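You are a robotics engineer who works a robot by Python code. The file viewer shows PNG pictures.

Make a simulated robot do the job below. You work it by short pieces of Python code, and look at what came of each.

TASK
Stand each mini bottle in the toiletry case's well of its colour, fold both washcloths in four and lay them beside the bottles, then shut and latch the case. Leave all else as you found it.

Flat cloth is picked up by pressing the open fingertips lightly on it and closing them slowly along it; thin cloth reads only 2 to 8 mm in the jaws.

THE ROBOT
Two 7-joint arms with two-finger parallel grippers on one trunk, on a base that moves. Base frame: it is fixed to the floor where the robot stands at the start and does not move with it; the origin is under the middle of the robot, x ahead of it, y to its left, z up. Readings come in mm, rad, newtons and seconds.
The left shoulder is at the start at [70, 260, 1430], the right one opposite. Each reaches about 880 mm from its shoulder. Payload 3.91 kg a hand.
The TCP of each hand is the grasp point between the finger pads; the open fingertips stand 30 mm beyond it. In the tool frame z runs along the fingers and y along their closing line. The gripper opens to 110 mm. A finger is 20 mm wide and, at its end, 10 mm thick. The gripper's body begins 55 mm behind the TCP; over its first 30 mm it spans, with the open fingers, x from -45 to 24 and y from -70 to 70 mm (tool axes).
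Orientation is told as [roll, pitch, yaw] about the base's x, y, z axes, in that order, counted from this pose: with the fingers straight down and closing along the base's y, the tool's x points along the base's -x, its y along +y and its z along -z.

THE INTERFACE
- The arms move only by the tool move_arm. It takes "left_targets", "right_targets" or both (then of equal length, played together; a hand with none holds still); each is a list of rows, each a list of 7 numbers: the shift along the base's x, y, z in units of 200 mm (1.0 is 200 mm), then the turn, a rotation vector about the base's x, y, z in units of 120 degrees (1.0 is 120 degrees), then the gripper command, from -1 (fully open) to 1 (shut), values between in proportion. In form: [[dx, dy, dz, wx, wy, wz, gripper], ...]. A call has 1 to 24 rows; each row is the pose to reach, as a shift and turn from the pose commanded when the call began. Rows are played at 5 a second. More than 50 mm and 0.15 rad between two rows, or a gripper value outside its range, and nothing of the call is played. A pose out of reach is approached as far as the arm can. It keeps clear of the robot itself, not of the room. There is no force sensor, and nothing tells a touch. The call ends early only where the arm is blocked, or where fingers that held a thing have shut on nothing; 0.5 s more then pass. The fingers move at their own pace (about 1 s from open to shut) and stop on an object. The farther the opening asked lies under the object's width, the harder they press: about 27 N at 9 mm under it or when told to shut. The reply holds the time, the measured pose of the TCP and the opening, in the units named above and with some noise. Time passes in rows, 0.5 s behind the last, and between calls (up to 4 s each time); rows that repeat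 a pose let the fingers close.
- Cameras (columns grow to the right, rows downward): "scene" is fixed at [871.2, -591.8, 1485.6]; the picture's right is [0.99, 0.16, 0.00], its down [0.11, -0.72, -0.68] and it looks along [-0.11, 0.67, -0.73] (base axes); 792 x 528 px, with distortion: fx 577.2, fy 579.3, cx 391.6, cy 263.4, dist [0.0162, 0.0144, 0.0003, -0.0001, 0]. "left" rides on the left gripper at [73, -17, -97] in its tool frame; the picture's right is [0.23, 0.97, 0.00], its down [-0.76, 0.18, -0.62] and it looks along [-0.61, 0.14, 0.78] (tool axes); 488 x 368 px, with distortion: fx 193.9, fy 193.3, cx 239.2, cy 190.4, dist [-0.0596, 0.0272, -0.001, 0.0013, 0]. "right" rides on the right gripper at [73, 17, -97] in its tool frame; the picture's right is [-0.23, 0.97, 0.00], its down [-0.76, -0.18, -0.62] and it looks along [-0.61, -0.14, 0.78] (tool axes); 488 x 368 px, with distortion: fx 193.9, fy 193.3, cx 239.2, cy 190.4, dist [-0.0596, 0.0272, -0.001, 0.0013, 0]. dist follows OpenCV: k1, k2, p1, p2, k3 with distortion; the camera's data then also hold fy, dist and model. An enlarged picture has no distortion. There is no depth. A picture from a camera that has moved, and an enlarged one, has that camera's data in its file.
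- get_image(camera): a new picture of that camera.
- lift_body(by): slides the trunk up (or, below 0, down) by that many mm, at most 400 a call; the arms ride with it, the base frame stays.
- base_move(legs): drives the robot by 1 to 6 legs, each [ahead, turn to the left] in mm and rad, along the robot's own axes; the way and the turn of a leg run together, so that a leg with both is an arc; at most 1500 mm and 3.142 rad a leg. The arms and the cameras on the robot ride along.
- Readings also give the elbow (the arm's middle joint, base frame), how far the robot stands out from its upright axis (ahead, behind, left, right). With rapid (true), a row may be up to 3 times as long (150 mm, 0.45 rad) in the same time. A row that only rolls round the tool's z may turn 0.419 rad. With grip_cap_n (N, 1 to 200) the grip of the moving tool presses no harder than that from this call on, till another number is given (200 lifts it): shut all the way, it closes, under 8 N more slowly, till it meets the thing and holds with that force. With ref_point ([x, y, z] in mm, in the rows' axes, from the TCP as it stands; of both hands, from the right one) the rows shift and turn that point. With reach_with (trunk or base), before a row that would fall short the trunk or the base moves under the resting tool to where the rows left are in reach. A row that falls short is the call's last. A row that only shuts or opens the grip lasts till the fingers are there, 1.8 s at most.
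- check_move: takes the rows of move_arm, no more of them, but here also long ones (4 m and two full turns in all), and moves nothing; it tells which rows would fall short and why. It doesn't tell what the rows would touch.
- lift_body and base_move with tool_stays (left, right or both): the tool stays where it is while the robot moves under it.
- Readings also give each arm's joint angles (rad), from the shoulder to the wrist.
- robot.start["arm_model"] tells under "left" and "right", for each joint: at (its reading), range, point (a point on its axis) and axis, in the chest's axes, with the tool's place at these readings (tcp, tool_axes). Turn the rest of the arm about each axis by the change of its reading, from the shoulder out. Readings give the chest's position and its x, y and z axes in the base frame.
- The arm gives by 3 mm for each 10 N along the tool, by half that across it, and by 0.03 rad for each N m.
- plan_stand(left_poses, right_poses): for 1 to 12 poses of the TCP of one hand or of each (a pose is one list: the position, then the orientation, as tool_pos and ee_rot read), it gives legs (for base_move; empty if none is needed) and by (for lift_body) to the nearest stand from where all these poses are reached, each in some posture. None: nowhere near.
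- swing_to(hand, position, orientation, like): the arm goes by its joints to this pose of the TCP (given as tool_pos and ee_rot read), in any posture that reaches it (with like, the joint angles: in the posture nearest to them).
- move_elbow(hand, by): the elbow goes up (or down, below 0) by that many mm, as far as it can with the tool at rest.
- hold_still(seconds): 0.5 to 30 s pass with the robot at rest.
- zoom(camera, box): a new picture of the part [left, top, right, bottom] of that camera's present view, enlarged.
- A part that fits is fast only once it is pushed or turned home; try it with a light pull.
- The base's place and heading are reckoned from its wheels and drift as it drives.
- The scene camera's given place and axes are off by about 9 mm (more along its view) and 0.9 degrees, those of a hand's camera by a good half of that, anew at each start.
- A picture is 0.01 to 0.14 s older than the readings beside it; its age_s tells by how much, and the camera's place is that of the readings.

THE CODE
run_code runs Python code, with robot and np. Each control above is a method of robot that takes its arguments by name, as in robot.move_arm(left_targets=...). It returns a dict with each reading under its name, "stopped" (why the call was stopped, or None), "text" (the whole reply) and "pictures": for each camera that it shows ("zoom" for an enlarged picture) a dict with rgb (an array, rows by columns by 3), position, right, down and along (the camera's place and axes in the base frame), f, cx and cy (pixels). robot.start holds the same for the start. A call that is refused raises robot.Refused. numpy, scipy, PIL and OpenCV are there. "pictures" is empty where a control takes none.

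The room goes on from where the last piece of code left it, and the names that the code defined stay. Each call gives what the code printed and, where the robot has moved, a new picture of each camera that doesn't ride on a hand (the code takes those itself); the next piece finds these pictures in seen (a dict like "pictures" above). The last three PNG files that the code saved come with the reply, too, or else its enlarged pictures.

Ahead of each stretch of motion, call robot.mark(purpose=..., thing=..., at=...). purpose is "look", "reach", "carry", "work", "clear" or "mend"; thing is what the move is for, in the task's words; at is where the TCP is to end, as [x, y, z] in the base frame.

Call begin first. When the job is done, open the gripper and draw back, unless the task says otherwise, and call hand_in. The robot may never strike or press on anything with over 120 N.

Request:
begin()

```text
The code runs in /workdir/runs/start0.
t: 0.0
left_tool_pos: [580.0, 156.2, 939.8]
left_ee_rot: [0.0, 0.0, 0.0]
left_gripper_width: 110.0
left_joint angles: [0.496, -0.096, -0.182, 1.22, 0.016, -1.724, 0.188]
left_elbow: [275.0, 218.0, 1114.0]
right_tool_pos: [489.3, -193.0, 954.2]
right_ee_rot: [0.0, 0.0, 0.0]
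right_gripper_width: 110.0
right_joint angles: [0.253, -0.152, 0.084, 1.646, -0.497, -1.929, 0.426]
right_elbow: [193.0, -206.0, 1075.0]
trunk travel left (down, up): [-940.0, 0.0]
robot x, y, heading: [1.8, -1.4, -0.0]
stands out: [620.0, 280.0, 320.0, 320.0]
chest position: [0.2, 0.0, 1429.9]
chest axes: [[1.0, 0.0, -0.0002], [0.0, 1.0, 0.0], [0.0002, 0.0, 1.0]]
at 0 s; pictures: scene
```

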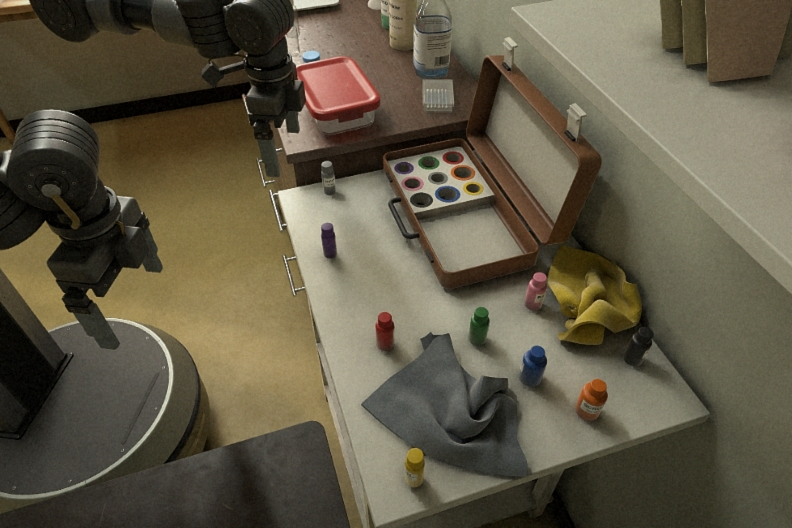

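```python
import cv2, json
from PIL import Image
print(robot.start.keys())
print(robot.start['arm_model'])
print(robot.start['text'])
def save(p,name,scale=1):
    im=Image.fromarray(np.asarray(p['rgb']).astype(np.uint8))
    if scale!=1: im=im.resize((int(im.width*scale),int(im.height*scale)),Image.LANCZOS)
    im.save(name)
def meta(p): return {k:v for k,v in p.items() if k!='rgb'}
S0=robot.get_image(camera='scene')['pictures']['scene']
print(meta(S0))
L0=robot.get_image(camera='left')['pictures']['left']
R0=robot.get_image(camera='right')['pictures']['right']
print(meta(L0),meta(R0))
save(S0,'s.png',2);save(L0,'l.png',2);save(R0,'r.png',2)
```

```text
dict_keys(['stopped', 'text', 't', 'left_tool_pos', 'left_ee_rot', 'left_gripper_width', 'left_joint angles', 'left_elbow', 'right_tool_pos', 'right_ee_rot', 'right_gripper_width', 'right_joint angles', 'right_elbow', 'trunk travel left (down, up)', 'robot x, y, heading', 'stands out', 'chest position', 'chest axes', 'pictures', 'arm_model'])
{'left': {'at': [0.4948, -0.09634, -0.18099, 1.21999, 0.01641, -1.72404, 0.18797], 'range': [[-1.15192, 2.96706], [-0.40143, 2.56563], [-2.56563, 2.56563], [0.03491, 2.51327], [-1.46608, 1.46608], [-2.00713, 2.00713], [-3.00197, 3.00197]], 'point': [[69.8, 187.8, 0.1], [69.8, 260.2, 0.1], [123.5, 249.2, -99.3], [275.3, 218.2, -316.4], [504.5, 170.6, -311.7], [579.8, 156.2, -299.9], [579.7, 156.2, -354.9]], 'axis': [[0.0, -1.0, 0.0], [0.8799, 0.0, 0.4751], [-0.4729, 0.0962, 0.8759], [-0.2033, -0.9791, -0.0023], [-0.1495, 0.0288, 0.9883], [-0.1875, -0.9823, 0.0002], [0.0005, 0.0001, 1.0]], 'slides': [False, False, False, False, False, False, False], 'tcp': [579.7, 156.2, -489.9], 'tool_axes': [[-1.0, 0.0006, 0.0005], [0.0006, 1.0, -0.0001], [-0.0005, -0.0001, -1.0]]}, 'right': {'at':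 [0.25237, -0.15132, 0.08395, 1.64532, -0.49724, -1.92772, 0.42621], 'range': [[-1.15192, 2.96706], [-0.40143, 2.56563], [-2.56563, 2.56563], [0.03491, 2.51327], [-1.46608, 1.46608], [-2.00713, 2.00713], [-3.00197, 3.00197]], 'point': [[69.8, -187.8, 0.1], [69.8, -260.1, 0.1], [97.8, -243.0, -108.6], [193.2, -205.7, -354.8], [422.9, -223.0, -312.5], [489.0, -192.9, -285.5], [489.0, -192.9, -340.5]], 'axis': [[0.0, -1.0, 0.0], [-0.9683, 0.0, -0.2498], [0.2469, 0.1508, -0.9572], [-0.0436, -0.9851, -0.1664], [0.3183, 0.1442, -0.937], [0.4134, -0.9105, 0.0003], [0.0001, -0.0003, -1.0]], 'slides': [False, False, False, False, False, False, False], 'tcp': [489.0, -193.0, -475.5], 'tool_axes': [[-1.0, 0.0, -0.0001], [0.0, 1.0, -0.0003], [0.0001, -0.0003, -1.0]]}}
t: 0.0
left_tool_pos: [580.0, 156.2, 939.8]
left_ee_rot: [0.0, 0.0, 0.0]
left_gripper_width: 110.0
left_joint angles: [0.496, -0.096, -0.182, 1.22, 0.016, -1.724, 0.188]
left_elbow: [275.0, 218.0, 1114.0]
right_tool_pos: [489.3, -193.0, 954.2]
right_ee_rot: [0.0, 0.0, 0.0]
right_gripper_width: 110.0
right_joint angles: [0.253, -0.152, 0.084, 1.646, -0.497, -1.929, 0.426]
right_elbow: [193.0, -206.0, 1075.0]
trunk travel left (down, up): [-940.0, 0.0]
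robot x, y, heading: [1.8, -1.4, -0.0]
stands out: [620.0, 280.0, 320.0, 320.0]
chest position: [0.2, 0.0, 1429.9]
chest axes: [[1.0, 0.0, -0.0002], [0.0, 1.0, 0.0], [0.0002, 0.0, 1.0]]
{'position': array([ 871.2, -591.8, 1485.6]), 'right': array([0.9877, 0.1566, 0.    ]), 'down': array([ 0.1148, -0.7239, -0.6803]), 'along': array([-0.1065,  0.6719, -0.7329]), 'f': 577.2, 'cx': 391.6, 'cy': 263.4, 'fy': 579.3, 'dist': array([ 0.0162,  0.0144,  0.0003, -0.0001,  0.    ]), 'model': 'radial', 'age_s': 0.122}
{'position': array([ 507.5,  139.7, 1037. ]), 'right': array([-0.2266,  0.974 ,  0.0021]), 'down': array([0.7615, 0.1759, 0.6239]), 'along': array([ 0.6072,  0.1429, -0.7816]), 'f': 193.9, 'cx': 239.2, 'cy': 190.4, 'fy': 193.3, 'dist': array([-0.0596,  0.0272, -0.001 ,  0.0013,  0.    ]), 'model': 'radial', 'age_s': 0.108} {'position': array([ 417.1, -175.6, 1052. ]), 'right': array([0.2274, 0.9738, 0.0023]), 'down': array([ 0.7609, -0.1791,  0.6237]), 'along': array([ 0.6077, -0.1401, -0.7817]), 'f': 193.9, 'cx': 239.2, 'cy': 190.4, 'fy': 193.3, 'dist': array([-0.0596,  0.0272, -0.001 ,  0.0013,  0.    ]), 'model': 'radial', 'age_s': 0.127}
at 0 s; pictures: s.png, l.png, r.png
```

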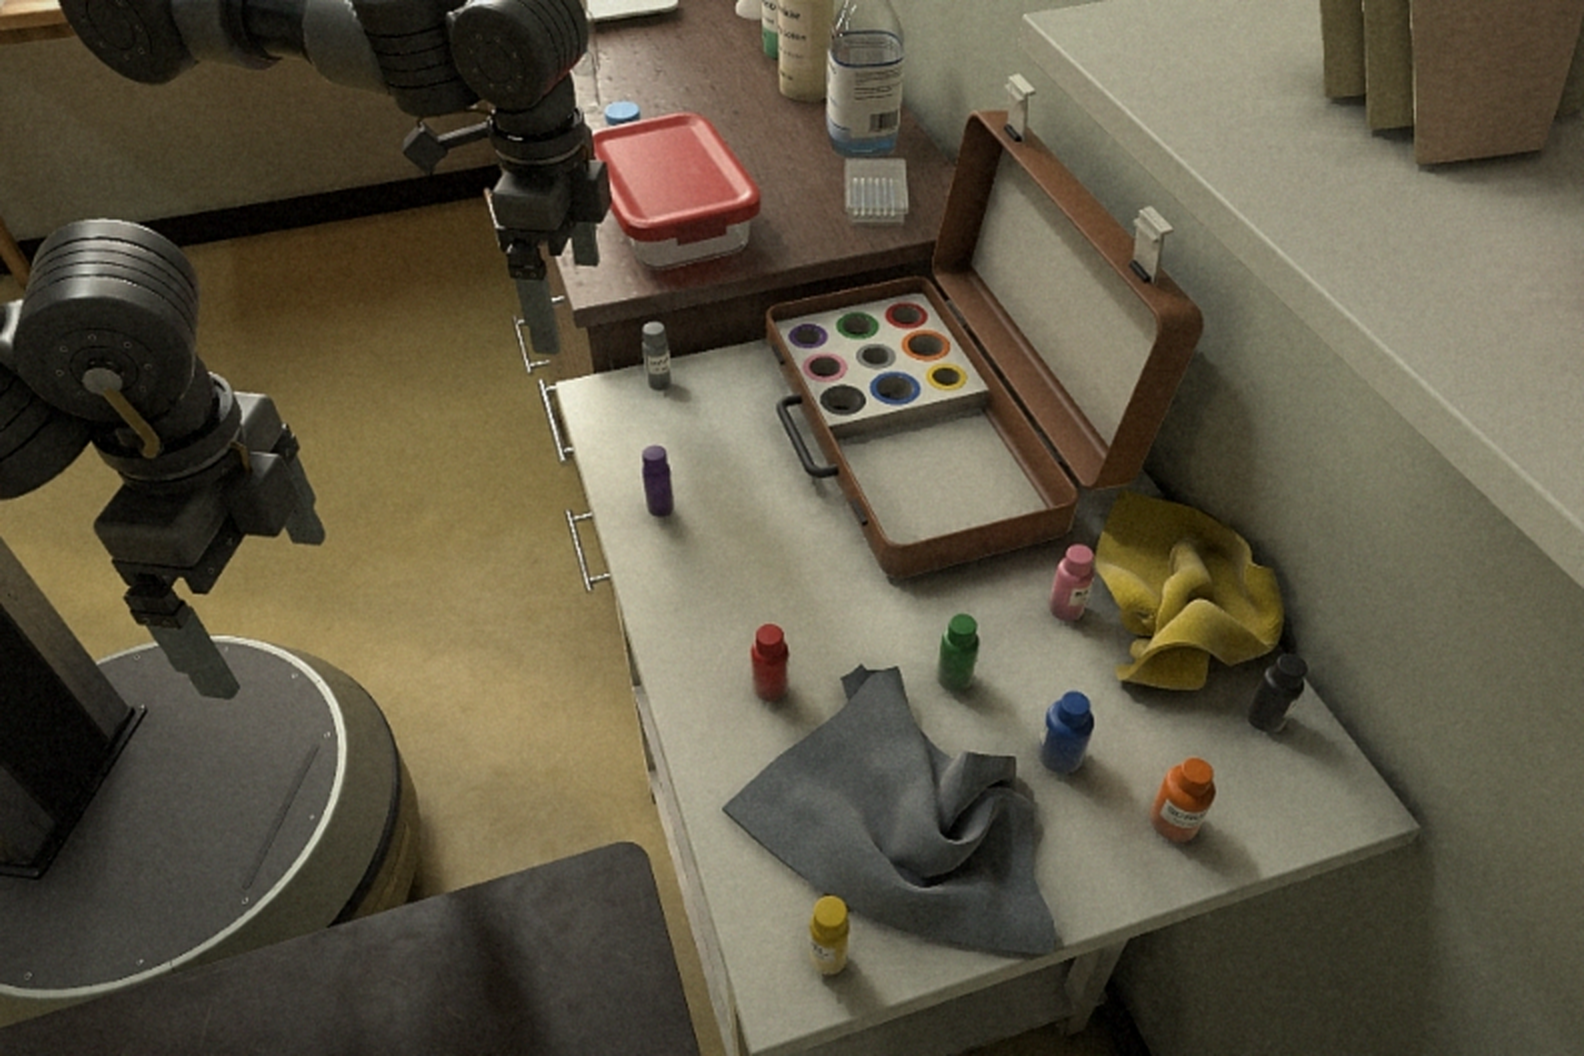

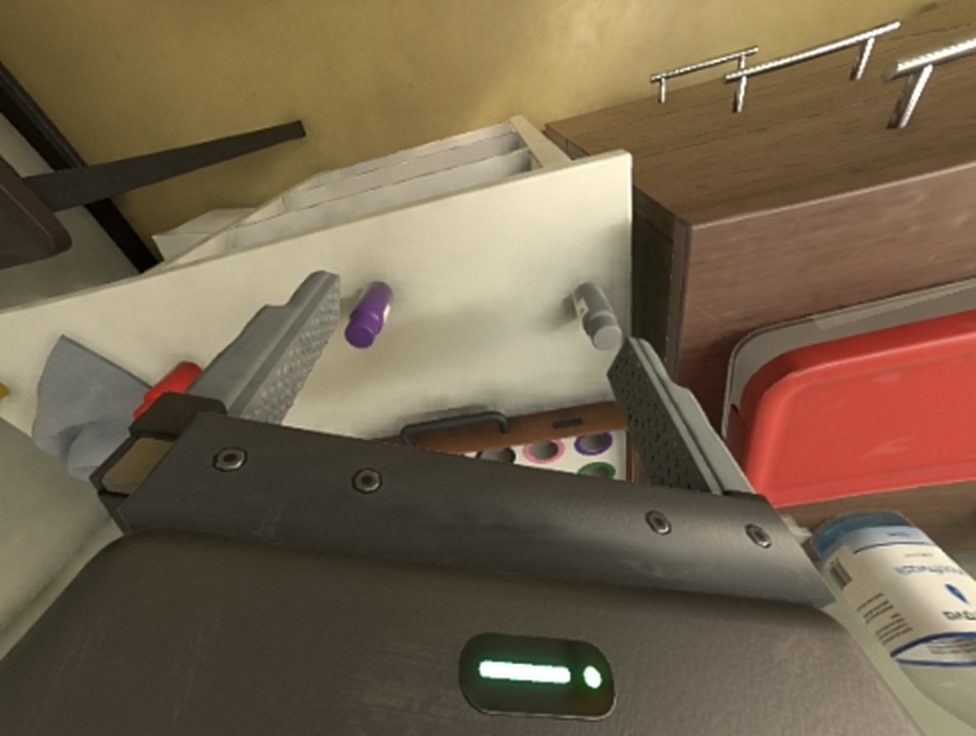

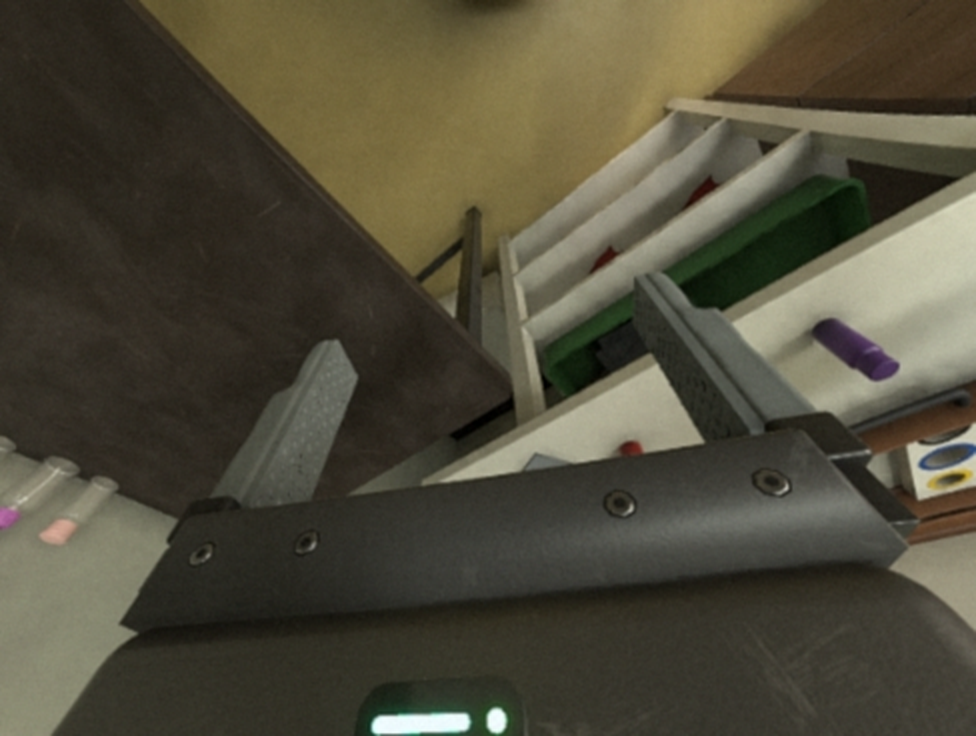

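```python
def Z(cam,box,name=None,scale=1):
    p=robot.zoom(camera=cam,box=list(box))['pictures']['zoom']
    if name: save(p,name,scale)
    return p
z1=Z('scene',[370,120,550,300],'z1.png')
z2=Z('scene',[460,25,610,175],'z2.png')
z3=Z('scene',[520,230,670,380],'z3.png')
print(meta(z1),z1['rgb'].shape)
```

```text
{'position': array([ 871.2, -591.8, 1485.6]), 'right': array([0.9877, 0.1566, 0.    ]), 'down': array([ 0.1148, -0.7239, -0.6803]), 'along': array([-0.1065,  0.6719, -0.7329]), 'f': 1686.8, 'cx': 196.2, 'cy': 417.2, 'age_s': 0.122} (524, 792, 3)
at 0 s; pictures: z1.png, z2.png, z3.png
```

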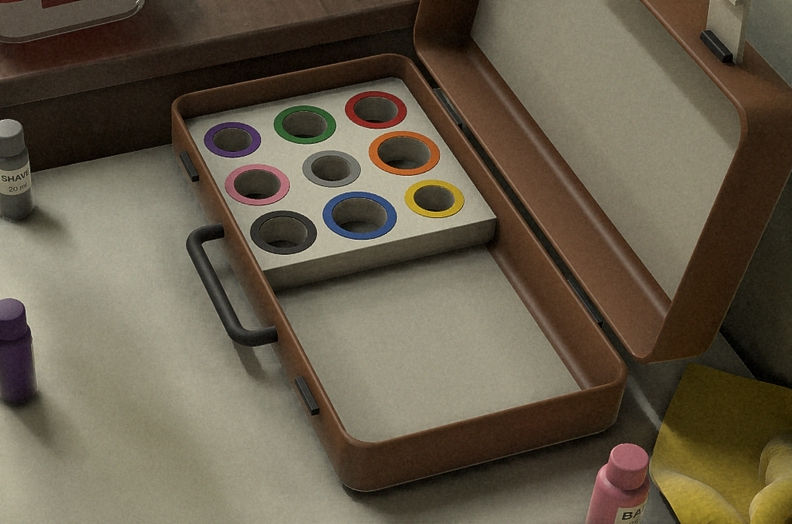

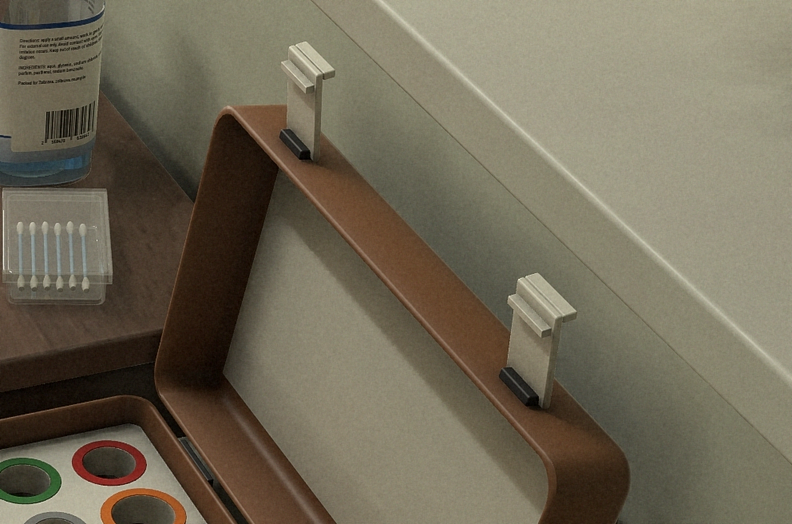

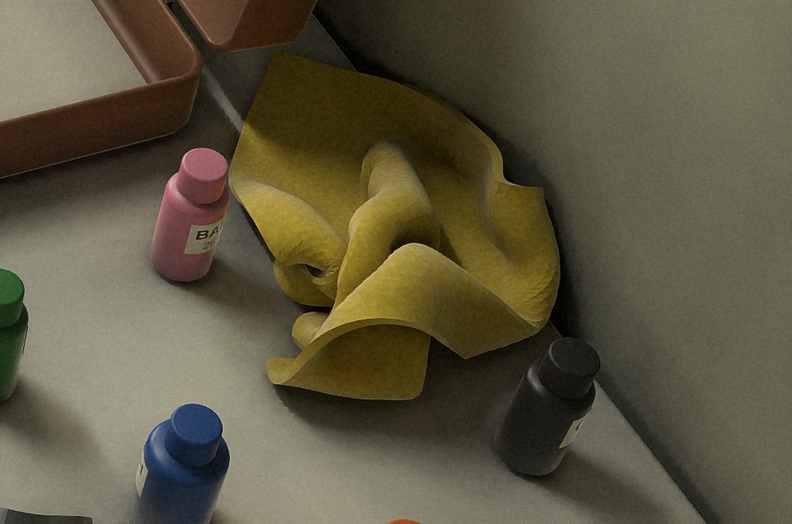

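```python
z4=Z('scene',[350,310,560,500],'z4.png')
z5=Z('scene',[265,145,415,275],'z5.png')
z6=Z('left',[140,60,340,230],'z6.png')
def ray(p,u,v):
    fx=p['f'];fy=p.get('fy',fx)
    if 'dist' in p and p['dist'] is not None:
        K=np.array([[fx,0,p['cx']],[0,fy,p['cy']],[0,0,1.]])
        q=cv2.undistortPointsIter(np.array([[[u,v]]],float),K,np.array(p['dist'],float),None,None,(3,100,1e-10))[0,0]
    else: q=np.array([(u-p['cx'])/fx,(v-p['cy'])/fy])
    d=q[0]*np.array(p['right'])+q[1]*np.array(p['down'])+np.array(p['along'])
    return np.array(p['position'],float),d/np.linalg.norm(d)
def onz(p,u,v,z):
    o,d=ray(p,u,v); return o+d*(z-o[2])/d[2]
def proj(p,X):
    X=np.atleast_2d(np.array(X,float))-p['position']
    c=np.stack([X@p['right'],X@p['down'],X@p['along']],1)
    x=c[:,0]/c[:,2];y=c[:,1]/c[:,2]
    if 'dist' in p and p['dist'] is not None:
        k1,k2,p1,p2,k3=p['dist'];r2=x*x+y*y;k=1+k1*r2+k2*r2**2+k3*r2**3
        x,y=x*k+2*p1*x*y+p2*(r2+2*x*x),y*k+p1*(r2+2*y*y)+2*p2*x*y
    return np.stack([p['f']*x+p['cx'],p.get('fy',p['f'])*y+p['cy']],1)
def tri(*obs):
    A=np.zeros((3,3));b=np.zeros(3);rs=[]
    for p,u,v in obs:
        o,d=ray(p,u,v);M=np.eye(3)-np.outer(d,d);A+=M;b+=M@o;rs.append((o,M))
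    X=np.linalg.solve(A,b)
    return X.round(1),[round(float(np.linalg.norm(M@(X-o))),1) for o,M in rs]
print('purple cap',tri((S0,655/2,453/2),(L0,360/2,335/2),(R0,882/2,369/2)))
print('grey cap',tri((S0,653/2,328/2),(L0,605/2,339/2)))
print('corner',tri((S0,556/2,381/2),(L0,629/2,153/2)))
print('purple well',tri((S0,807/2,335/2),(L0,594/2,442/2)))
print('pink well',tri((S0,824/2,367/2),(L0,543/2,450/2)))
print('blue well',tri((S0,896/2,387/2),(R0,947/2,458/2)))
print('grey cloth corner',tri((S0,724/2,808/2),(L0,62/2,336/2),(R0,535/2,454/2)))
```

```text
purple cap (array([657.2,  91. , 817.1]), [4.0, 3.2, 2.8])
grey cap (array([617.4, 247.5, 824.7]), [3.3, 3.3])
corner (array([518.1, 240.2, 753.5]), [4.9, 4.9])
purple well (array([752.4, 310.8, 782.9]), [1.4, 1.4])
pink well (array([775.3, 266.9, 781.5]), [1.6, 1.6])
blue well (array([845.3, 243.8, 784.9]), [1.1, 1.1])
grey cloth corner (array([ 768.1, -189.1,  749.5]), [3.6, 4.1, 4.9])
at 0 s; pictures: z4.png, z5.png, z6.png
```

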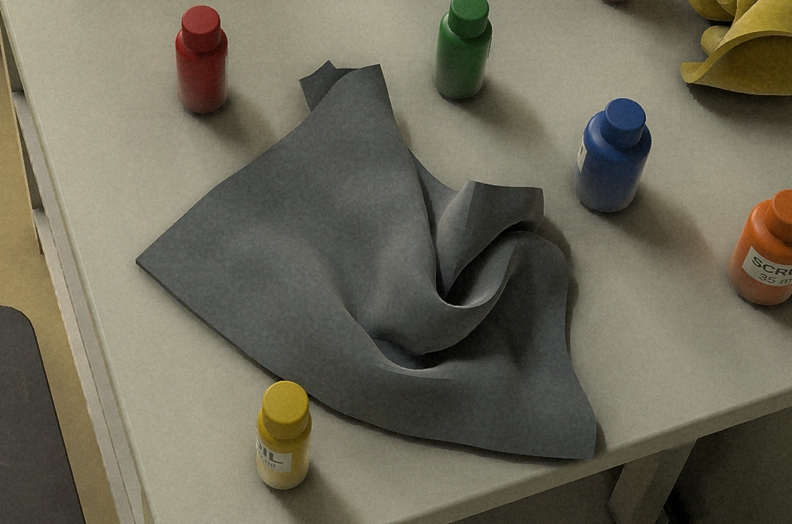

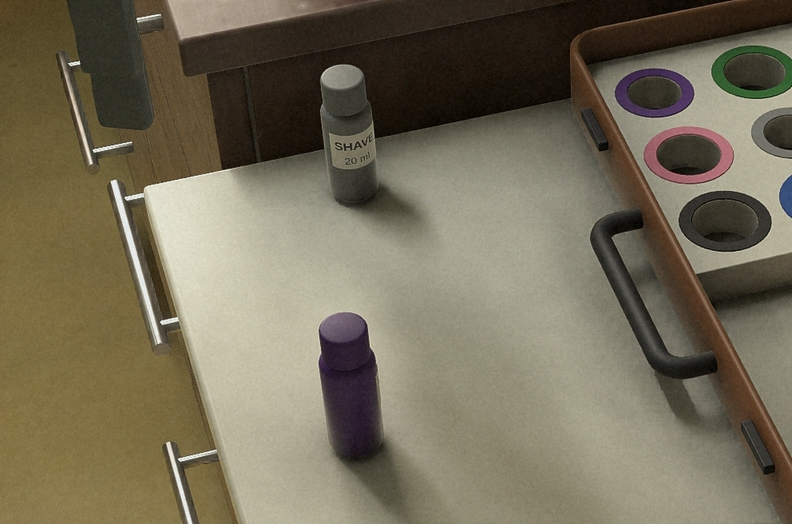

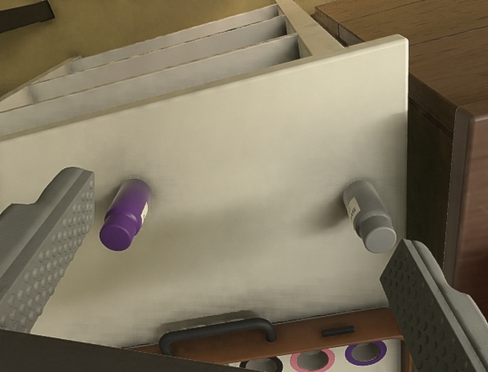

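```python
def topview(p,z,x0,x1,y0,y1,s=1.5,name='top.png',grid=50):
    # picture: up = +x , left = +y
    W=int((y1-y0)*s);H=int((x1-x0)*s)
    ys=y1-np.arange(W)/s; xs=x1-np.arange(H)/s
    X,Y=np.meshgrid(xs,ys,indexing='ij')
    P=np.stack([X.ravel(),Y.ravel(),np.full(X.size,z)],1)
    uv=proj(p,P).astype(np.float32)
    dep=(P-p['position'])@p['along']
    uv[dep<=5]=-1000
    im=cv2.remap(np.asarray(p['rgb']).astype(np.uint8),uv[:,0].reshape(H,W),uv[:,1].reshape(H,W),cv2.INTER_CUBIC)
    im=np.ascontiguousarray(im)
    if grid:
        ov=im.copy()
        for x in range(int(np.ceil(x0/grid))*grid,int(x1),grid):
            r=int((x1-x)*s);cv2.line(ov,(0,r),(W,r),(0,255,255),1);cv2.putText(im,str(x),(2,r-2),0,0.45,(255,255,255),1);cv2.putText(ov,str(x),(2,r-2),0,0.45,(255,255,255),1)
        for y in range(int(np.ceil(y0/grid))*grid,int(y1),grid):
            c=int((y1-y)*s);cv2.line(ov,(c,0),(c,H),(0,255,255),1);cv2.putText(im,str(y),(c+2,12),0,0.45,(255,255,255),1);cv2.putText(ov,str(y),(c+2,12),0,0.45,(255,255,255),1)
        im=cv2.addWeighted(im,0.75,ov,0.25,0)
    if name: Image.fromarray(im).save(name)
    return im
_=topview(S0,750,350,1400,-550,600,s=1.2)
for n,(u,v) in dict(FL=(556,381),FR=(748,1046),BR=(1420,826)).items(): print(n,onz(S0,u/2,v/2,750).round())
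```

```text
FL [513. 240. 750.]
FR [ 811. -348.  750.]
BR [1247. -128.  750.]
at 0 s; pictures: top.png
```

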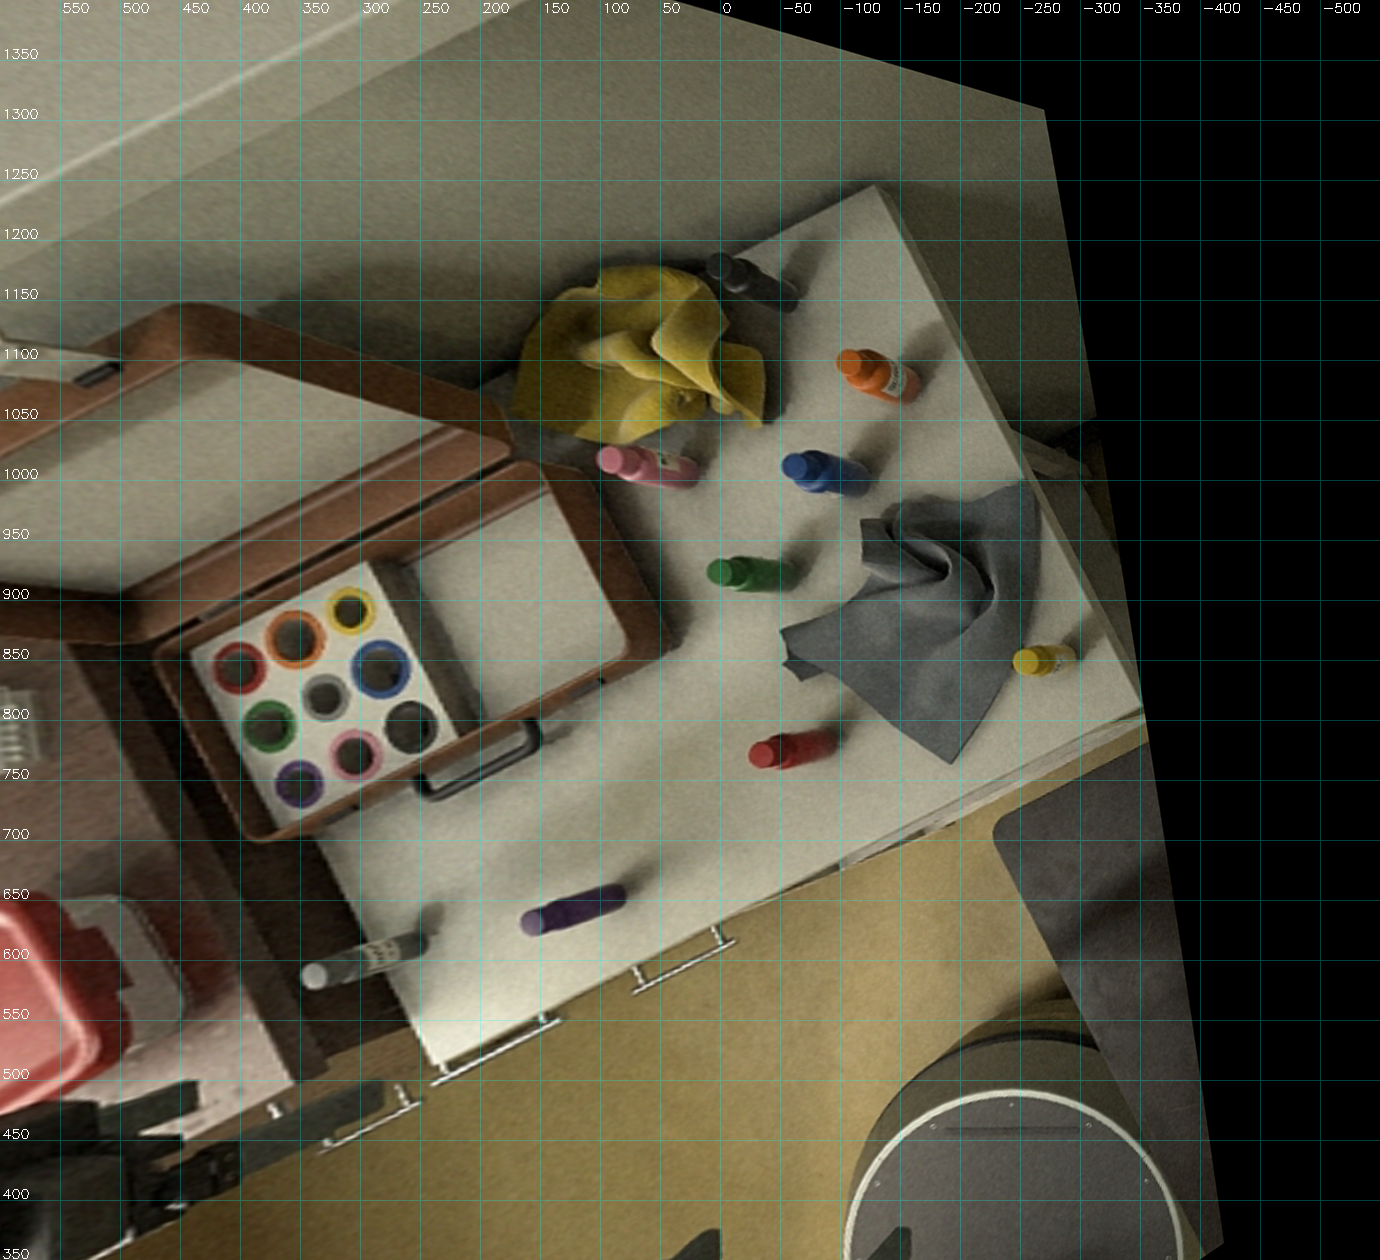

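```python
TH=np.radians(26.9)
U=np.array([np.cos(TH),np.sin(TH),0]);V=np.array([-np.sin(TH),np.cos(TH),0]);Zv=np.array([0,0,1.])
def uv(P): P=np.array(P,float); return np.array([P@U,P@V,P[2]]).round(1)
def W(u,v,z): return u*U+v*V+z*Zv
def onplane(p,a,b,n,c):
    o,d=ray(p,a,b); return o+d*(c-o@n)/(d@n)
X,e=tri((S0,645/2,845/2),(R0,512/2,390/2));print('dark corner',uv(X),e)
X,e=tri((S0,575/2,312/2),(L0,688/2,222/2));print('dresser corner',uv(X),e)
for a,b in[(1024,16),(1584,540)]:
    for uu in (1030,1060): print('ledge',uv(onplane(S0,a/2,b/2,U,uu)))
print('leg foot',uv(onz(R0,473/2,210/2,0)),uv(onz(L0,303/2,128/2,0)))
print('shelf foot',uv(onz(R0,670/2,103/2,0)),uv(onz(L0,518/2,117/2,0)),uv(onz(R0,503/2,240/2,0)))
for n,(a,b) in dict(FL=(556,381),FR=(748,1046),BR=(1420,826)).items(): print(n,uv(onz(S0,a/2,b/2,750)))
# case from z1
for n,(a,b,z) in dict(FRbot=(352,490,750),BRbot=(612,425,750)).items(): print(n,uv(onz(z1,a,b,z)))
for z in (790,795,800):
  for n,(a,b) in dict(FR=(352,446),BR=(625,378),FL=(172,100),BL=(402,55)).items(): print(n,uv(onz(z1,a,b,z)))
wells_px=dict(purple=(232,139),green=(304,124),red=(376,109),pink=(257,184),grey=(331,168),orange=(404,153),black=(283,232),blue=(359,215),yellow=(434,198))
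for n,(a,b) in wells_px.items(): print(n,uv(onz(z1,a,b,783)))
z7=Z('right',[180,70,330,230],'z7.png')
z8=Z('left',[0,20,180,150],'z8.png')
z9=Z('scene',[545,85,615,155],'z9.png')
```

```text
dark corner [ 539.1 -502.3  705.1] [1.7, 1.7]
dresser corner [598.7 -10.7 822.9] [3.3, 3.3]
ledge [1030.    -5.2 1038.3]
ledge [1060.    47.6 1012.5]
ledge [1030.  -662.2 1037. ]
ledge [1060.  -647.2 1011.2]
leg foot [ 493.8 -530.     0. ] [ 503.1 -513.9    0. ]
shelf foot [600.9 -39.9   0. ] [603.1 -33.3   0. ] [ 605.5 -518.6    0. ]
FL [566.2 -18.  750. ]
FR [ 565.7 -676.8  750. ]
BR [1054.3 -678.2  750. ]
FRbot [ 786.3 -353.6  750. ]
BRbot [ 951.5 -353.8  750. ]
FR [ 783.  -354.7  790. ]
BR [ 951.7 -354.   790. ]
FL [782.5 -21.7 790. ]
BL [951.9 -21.4 790. ]
FR [ 781.  -358.8  795. ]
BR [ 948.5 -358.1  795. ]
FL [780.5 -28.1 795. ]
BL [948.7 -27.9 795. ]
FR [ 779.1 -362.9  800. ]
BR [ 945.3 -362.1  800. ]
FL [778.6 -34.6 800. ]
BL [945.5 -34.4 800. ]
purple [810.7 -66.3 783. ]
green [862.4 -65.8 783. ]
red [915.1 -65.2 783. ]
pink [ 811.  -116.1  783. ]
grey [ 862.9 -115.5  783. ]
orange [ 914.7 -115.6  783. ]
black [ 811. -166.  783.]
blue [ 862.8 -165.4  783. ]
yellow [ 915.2 -164.6  783. ]
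at 0 s; pictures: z7.png, z8.png, z9.png
```

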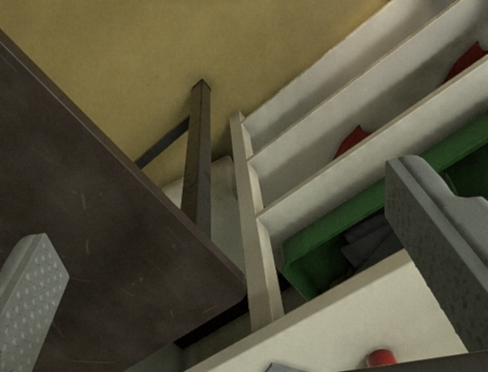

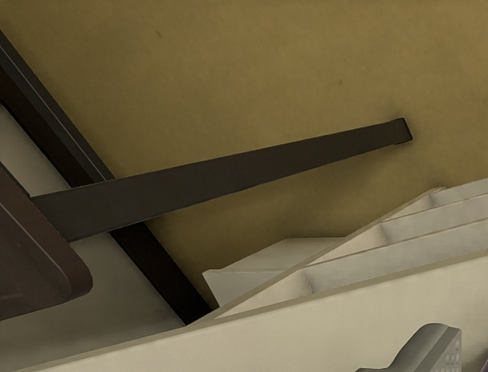

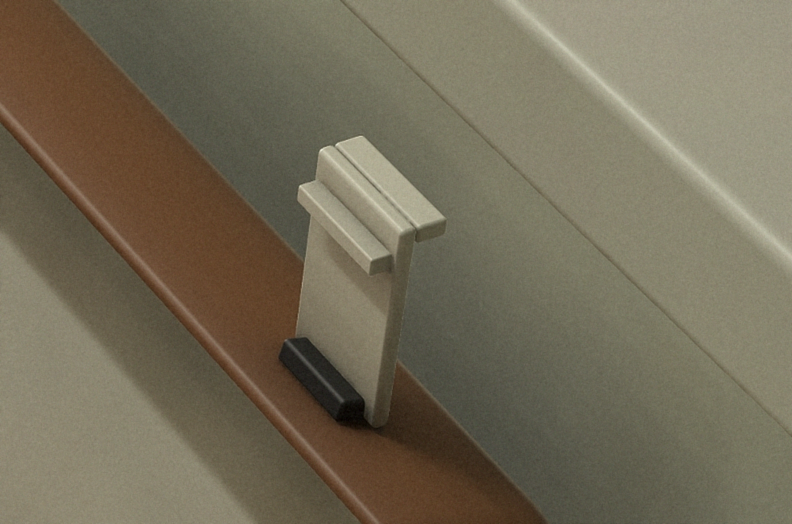

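```python
for n,(a,b) in dict(lidrimtop=(1160,322),lidbacktop=(1202,312),lidrimbot=(1085,487),lidbackbot=(1135,478)).items(): print(n,uv(onplane(S0,a/2,b/2,V,-355)))
T=W(275,-215,0); d=T[:2]-np.array([1.8,-1.4]); a=np.arctan2(d[1],d[0]); L=np.linalg.norm(d)
legs=[[float(L*a/np.sin(a)),float(2*a)],[0,float(TH-2*a)]]
print(T,legs)
robot.mark(purpose='reach',thing='mini bottles',at=W(855,-59,940).tolist())
r=robot.base_move(legs=legs);print(r['text'])
r=robot.lift_body(by=-170,tool_stays='both');print(r['text'])
L1=robot.get_image(camera='left')['pictures']['left']
R1=robot.get_image(camera='right')['pictures']['right']
save(L1,'l.png',2);save(R1,'r.png',2)
```

```text
lidrimtop [ 981.6 -355.   967.3]
lidbacktop [1016.2 -355.   968.2]
lidrimbot [ 955.4 -355.   805.1]
lidbackbot [1003. -355.  801.]
[342.51778314 -67.3169238    0.        ] [[349.1568812123392, -0.3822079261624172], [0, 0.8517014949488919]]
t: 4.6
left_tool_pos: [780.5, 336.8, 939.8]
left_ee_rot: [0.0, 0.0, 0.464]
left_gripper_width: 110.0
left_joint angles: [0.496, -0.096, -0.182, 1.22, 0.016, -1.724, 0.188]
left_elbow: [480.0, 256.0, 1114.0]
right_tool_pos: [855.9, -16.0, 954.2]
right_ee_rot: [0.0, 0.0, 0.464]
right_gripper_width: 110.0
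right_joint angles: [0.251, -0.152, 0.084, 1.646, -0.496, -1.929, 0.426]
right_elbow: [597.0, -160.0, 1075.0]
trunk travel left (down, up): [-940.0, 0.0]
robot x, y, heading: [334.8, -59.6, 0.464]
stands out: [620.0, 280.0, 320.0, 330.0]
chest position: [332.5, -63.1, 1429.9]
chest axes: [[0.8936, 0.4488, -0.0002], [-0.4488, 0.8936, 0.0005], [0.0004, -0.0004, 1.0]]
t: 5.4
left_tool_pos: [780.6, 337.1, 939.8]
left_ee_rot: [0.0, 0.002, 0.464]
left_gripper_width: 110.0
left_joint angles: [0.496, -0.096, -0.18, 1.23, 0.012, -1.735, 0.19]
left_elbow: [481.0, 256.0, 1110.0]
right_tool_pos: [855.8, -15.8, 954.5]
right_ee_rot: [0.0, 0.0, 0.464]
right_gripper_width: 110.0
right_joint angles: [0.253, -0.154, 0.084, 1.656, -0.489, -1.937, 0.419]
right_elbow: [597.0, -159.0, 1072.0]
right hand out of reach, approached as far as the arm can: row 1
trunk travel left (down, up): [-936.0, 4.0]
robot x, y, heading: [334.8, -59.6, 0.462]
stands out: [620.0, 280.0, 320.0, 320.0]
chest position: [332.3, -62.3, 1426.6]
chest axes: [[0.894, 0.448, -0.0003], [-0.448, 0.894, -0.0001], [0.0002, 0.0002, 1.0]]
at 5 s; pictures: scene, l.png, r.png
```

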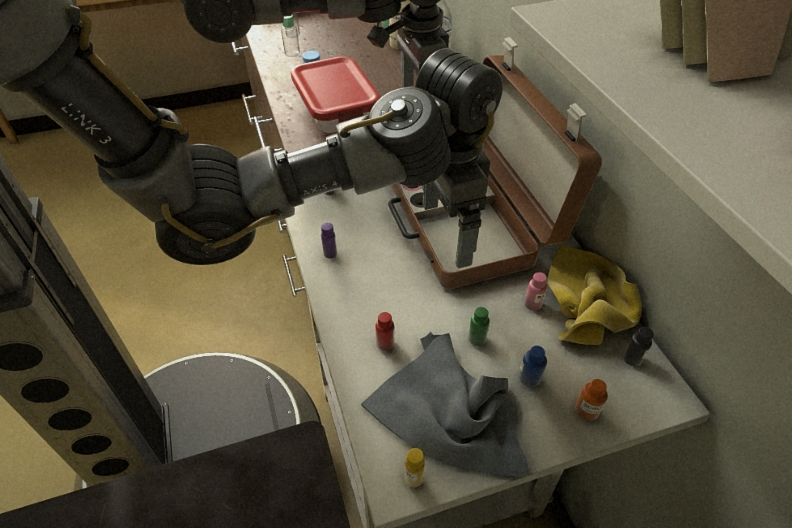

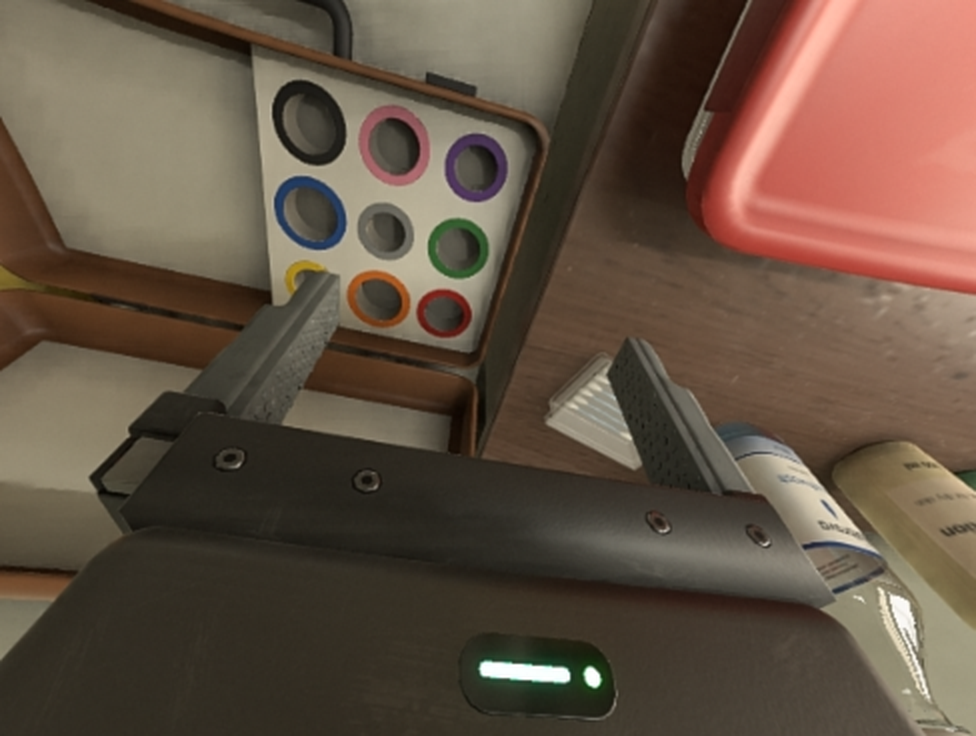

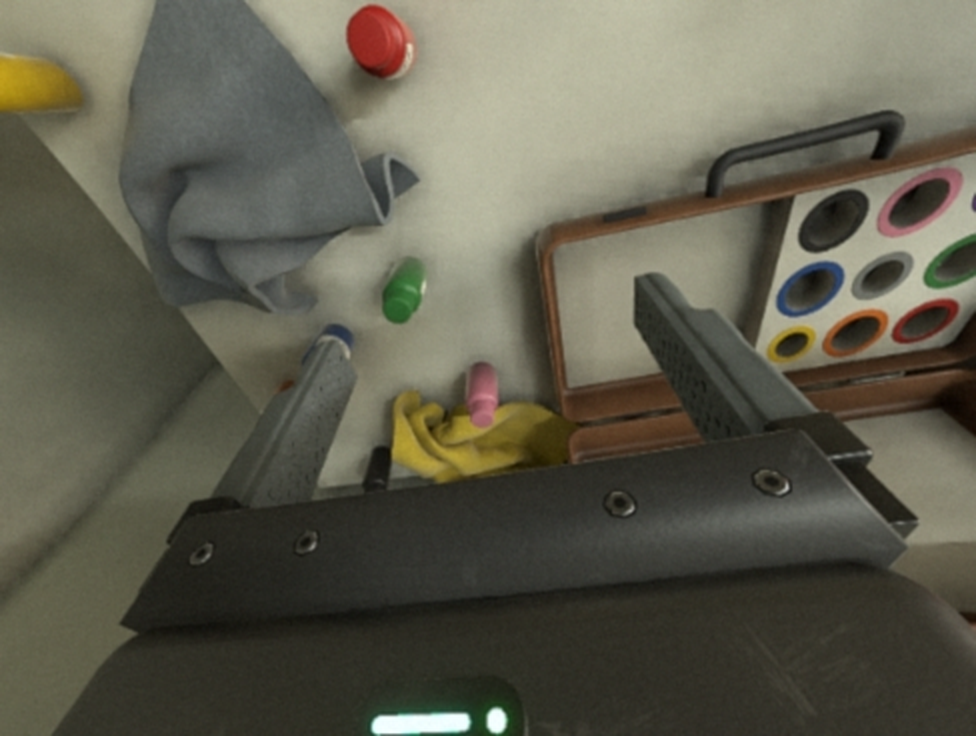

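```python
zl=Z('left',[115,20,285,185],'zl.png',2)
zr=Z('right',[365,70,488,195],'zr.png',2)
print(meta(zl),zl['rgb'].shape)
for i in range(3):
    r=robot.get_image(camera='left'); print(meta(r['pictures']['left']), [k for k in r.keys()][:30] if i==0 else '')
print(r['text'])
```

```text
{'position': array([ 723.5,  289.8, 1037.1]), 'right': array([-0.6387,  0.7694,  0.001 ]), 'down': array([0.6015, 0.4985, 0.6243]), 'along': array([ 0.4798,  0.3993, -0.7812]), 'f': 422.6, 'cx': 332.9, 'cy': 384.2, 'age_s': 0.113} (372, 488, 3)
{'position': array([ 723.5,  289.8, 1037.1]), 'right': array([-0.6387,  0.7694,  0.001 ]), 'down': array([0.6015, 0.4985, 0.6243]), 'along': array([ 0.4798,  0.3993, -0.7812]), 'f': 193.9, 'cx': 239.2, 'cy': 190.4, 'fy': 193.3, 'dist': array([-0.0596,  0.0272, -0.001 ,  0.0013,  0.    ]), 'model': 'radial', 'age_s': 0.113} ['stopped', 'text', 'taken', 'pictures']
{'position': array([ 723.5,  289.8, 1037.1]), 'right': array([-0.6387,  0.7694,  0.001 ]), 'down': array([0.6015, 0.4985, 0.6243]), 'along': array([ 0.4798,  0.3993, -0.7812]), 'f': 193.9, 'cx': 239.2, 'cy': 190.4, 'fy': 193.3, 'dist': array([-0.0596,  0.0272, -0.001 ,  0.0013,  0.    ]), 'model': 'radial', 'age_s': 0.113} 
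{'position': array([ 723.5,  289.8, 1037.1]), 'right': array([-0.6387,  0.7694,  0.001 ]), 'down': array([0.6015, 0.4985, 0.6243]), 'along': array([ 0.4798,  0.3993, -0.7812]), 'f': 193.9, 'cx': 239.2, 'cy': 190.4, 'fy': 193.3, 'dist': array([-0.0596,  0.0272, -0.001 ,  0.0013,  0.    ]), 'model': 'radial', 'age_s': 0.113} 
taken
at 5 s; pictures: zl.png, zr.png
```

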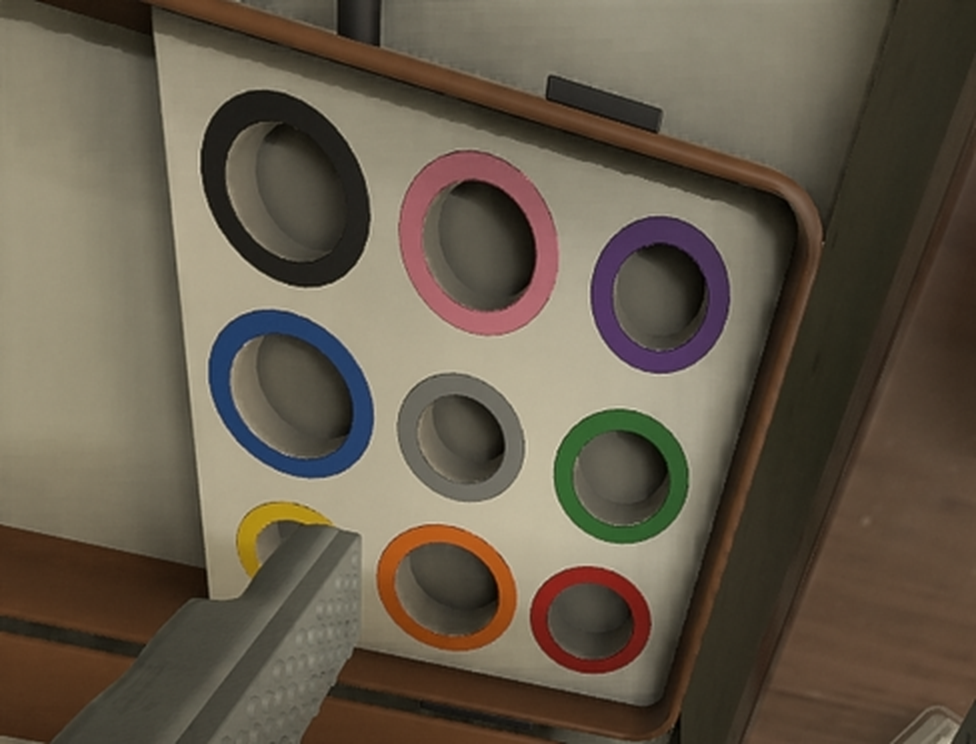

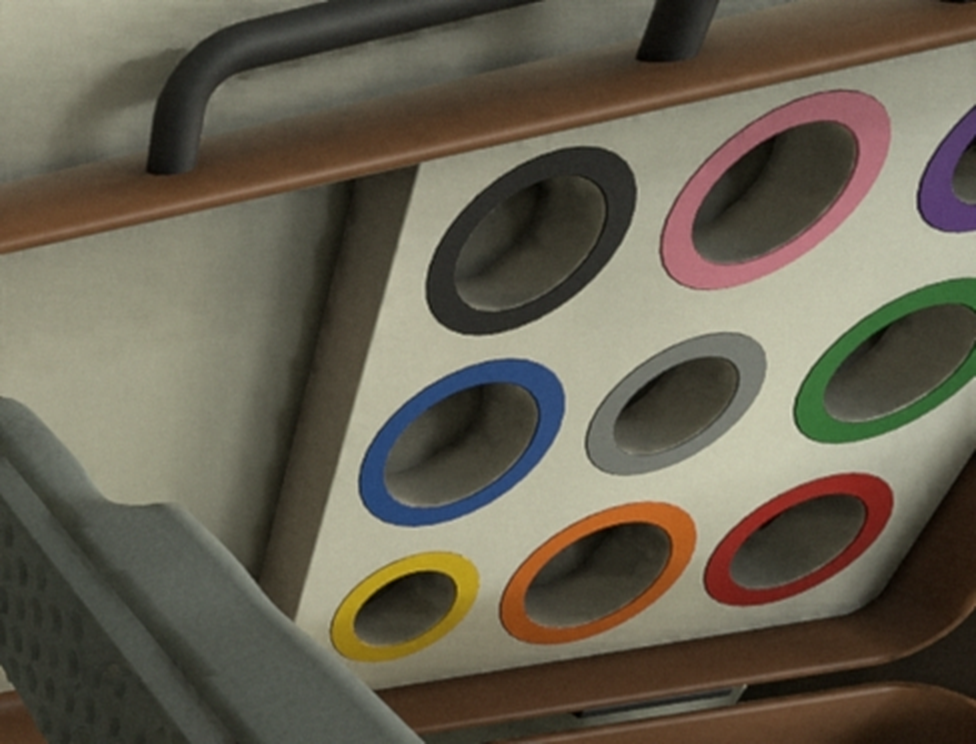

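```python
from scipy.optimize import least_squares
from scipy.spatial.transform import Rotation as Rot
from scipy import ndimage as ndi
def samp(p,P):
    q=proj(p,P); im=np.asarray(p['rgb']).astype(np.float32)
    out=np.stack([ndi.map_coordinates(im[...,k],[q[:,1],q[:,0]],order=1,cval=np.nan) for k in range(3)],1)
    return out
def fitcirc(p,c,r0,r1,angs=None,it=3):
    c=np.array(c,float)
    A=np.linspace(0,2*np.pi,90,endpoint=False) if angs is None else angs
    for k in range(it):
        rs=np.arange(r0,r1,0.1);pts=[]
        for a in A:
            P=c+np.outer(rs,[np.cos(a),np.sin(a),0]);s=samp(p,P)
            if np.isnan(s).any(): continue
            g=np.linalg.norm(ndi.gaussian_filter1d(s,3,axis=0,order=1,mode='nearest'),axis=1)
            pts.append(P[np.argmax(g)][:2])
        pts=np.array(pts)
        f=least_squares(lambda x:np.linalg.norm(pts-x[:2],axis=1)-x[2],[c[0],c[1],(r0+r1)/2],loss='cauchy',f_scale=0.25)
        c[:2]=f.x[:2];R=f.x[2]
        r0,r1=R-2.0,R+2.0
    return c,R,float(np.median(np.abs(f.fun))),len(pts)
Rw=dict(purple=20,green=22,red=22,pink=22,grey=19.5,orange=25,black=22,blue=24.5,yellow=20.5)
zl_px=dict(black=(286,188),pink=(479,242),purple=(660,294),blue=(291,393),grey=(461,436),green=(621,475),orange=(446,587),red=(590,619))
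zr_px=dict(black=(531,240),pink=(775,189),blue=(462,441),grey=(676,403),yellow=(405,606),orange=(598,572),red=(799,539))
OBS=[] # (camkey, pic, name, u, v)
for key,p,px,sc in (('scene',z1,wells_px,1),('left',zl,zl_px,2),('right',zr,zr_px,2)):
    for n,(a,b) in px.items():
        c,R,e,k=fitcirc(p,onz(p,a/sc,b/sc,783),Rw[n]-3.5,Rw[n]+3)
        ci,Ri,ei,k=fitcirc(p,c,R-8.5,R-4)
        print(key,n,uv(c),round(R,2),round(e,2),'inner',round(Ri,2))
        q=proj(p,c)[0]; OBS.append((key,p,'w_'+n,q[0],q[1]))
for n in wells_px:
    o=[(p,a,b) for k,p,m,a,b in OBS if m=='w_'+n and k!='scene']
    if len(o)>1:
        X,e=tri(*o);print(n,uv(X),e)
```

```text
scene purple [810.5 -66.7 783. ] 19.27 0.1 inner 12.96
scene green [862.5 -66.1 783. ] 21.23 0.1 inner 15.15
scene red [914.5 -65.6 783. ] 21.23 0.1 inner 15.29
scene pink [ 810.8 -116.4  783. ] 21.33 0.1 inner 15.38
scene grey [ 862.7 -115.8  783. ] 19.32 0.1 inner 13.46
scene orange [ 914.7 -115.3  783. ] 23.8 0.1 inner 17.84
scene black [ 810.9 -166.   783. ] 21.2 0.1 inner 15.05
scene blue [ 862.9 -165.5  783. ] 23.73 0.1 inner 17.76
scene yellow [ 915. -165.  783.] 19.34 0.1 inner 13.34
left black [ 816.4 -156.6  783. ] 20.31 0.0 inner 14.48
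left pink [ 817.3 -108.9  783. ] 20.51 0.0 inner 14.71
left purple [818.2 -60.9 783. ] 18.57 0.01 inner 12.8
left blue [ 866.1 -157.6  783. ] 22.7 0.01 inner 16.93
left grey [ 867.1 -109.8  783. ] 18.55 0.01 inner 12.72
left green [868.1 -61.9 783. ] 20.44 0.05 inner 14.61
left orange [ 916.9 -110.8  783. ] 22.8 0.09 inner 17.02
left red [918.  -62.8 783. ] 20.4 0.1 inner 14.62
right black [ 814.9 -165.8  783. ] 20.96 0.09 inner 15.03
right pink [ 815.6 -116.2  783. ] 21.14 0.09 inner 15.3
right blue [ 866.1 -166.4  783. ] 23.43 0.09 inner 17.52
right grey [ 866.8 -116.8  783. ] 19.15 0.1 inner 13.34
right yellow [ 917.2 -167.1  783. ] 19.1 0.09 inner 13.18
right orange [ 918.1 -117.4  783. ] 23.55 0.1 inner 17.73
right red [918.9 -67.7 783. ] 21.05 0.1 inner 15.02
red [921.4 -62.9 778.7] [1.0, 1.0]
pink [ 818.5 -109.9  776.7] [0.2, 0.2]
grey [ 870.  -111.   777.1] [0.8, 0.8]
orange [ 921.5 -112.1  777.3] [1.3, 1.3]
black [ 818.1 -159.5  775.3] [0.5, 0.5]
blue [ 869.8 -160.6  775.7] [1.1, 1.1]
at 5 s; pictures: none, as the robot has not moved
```

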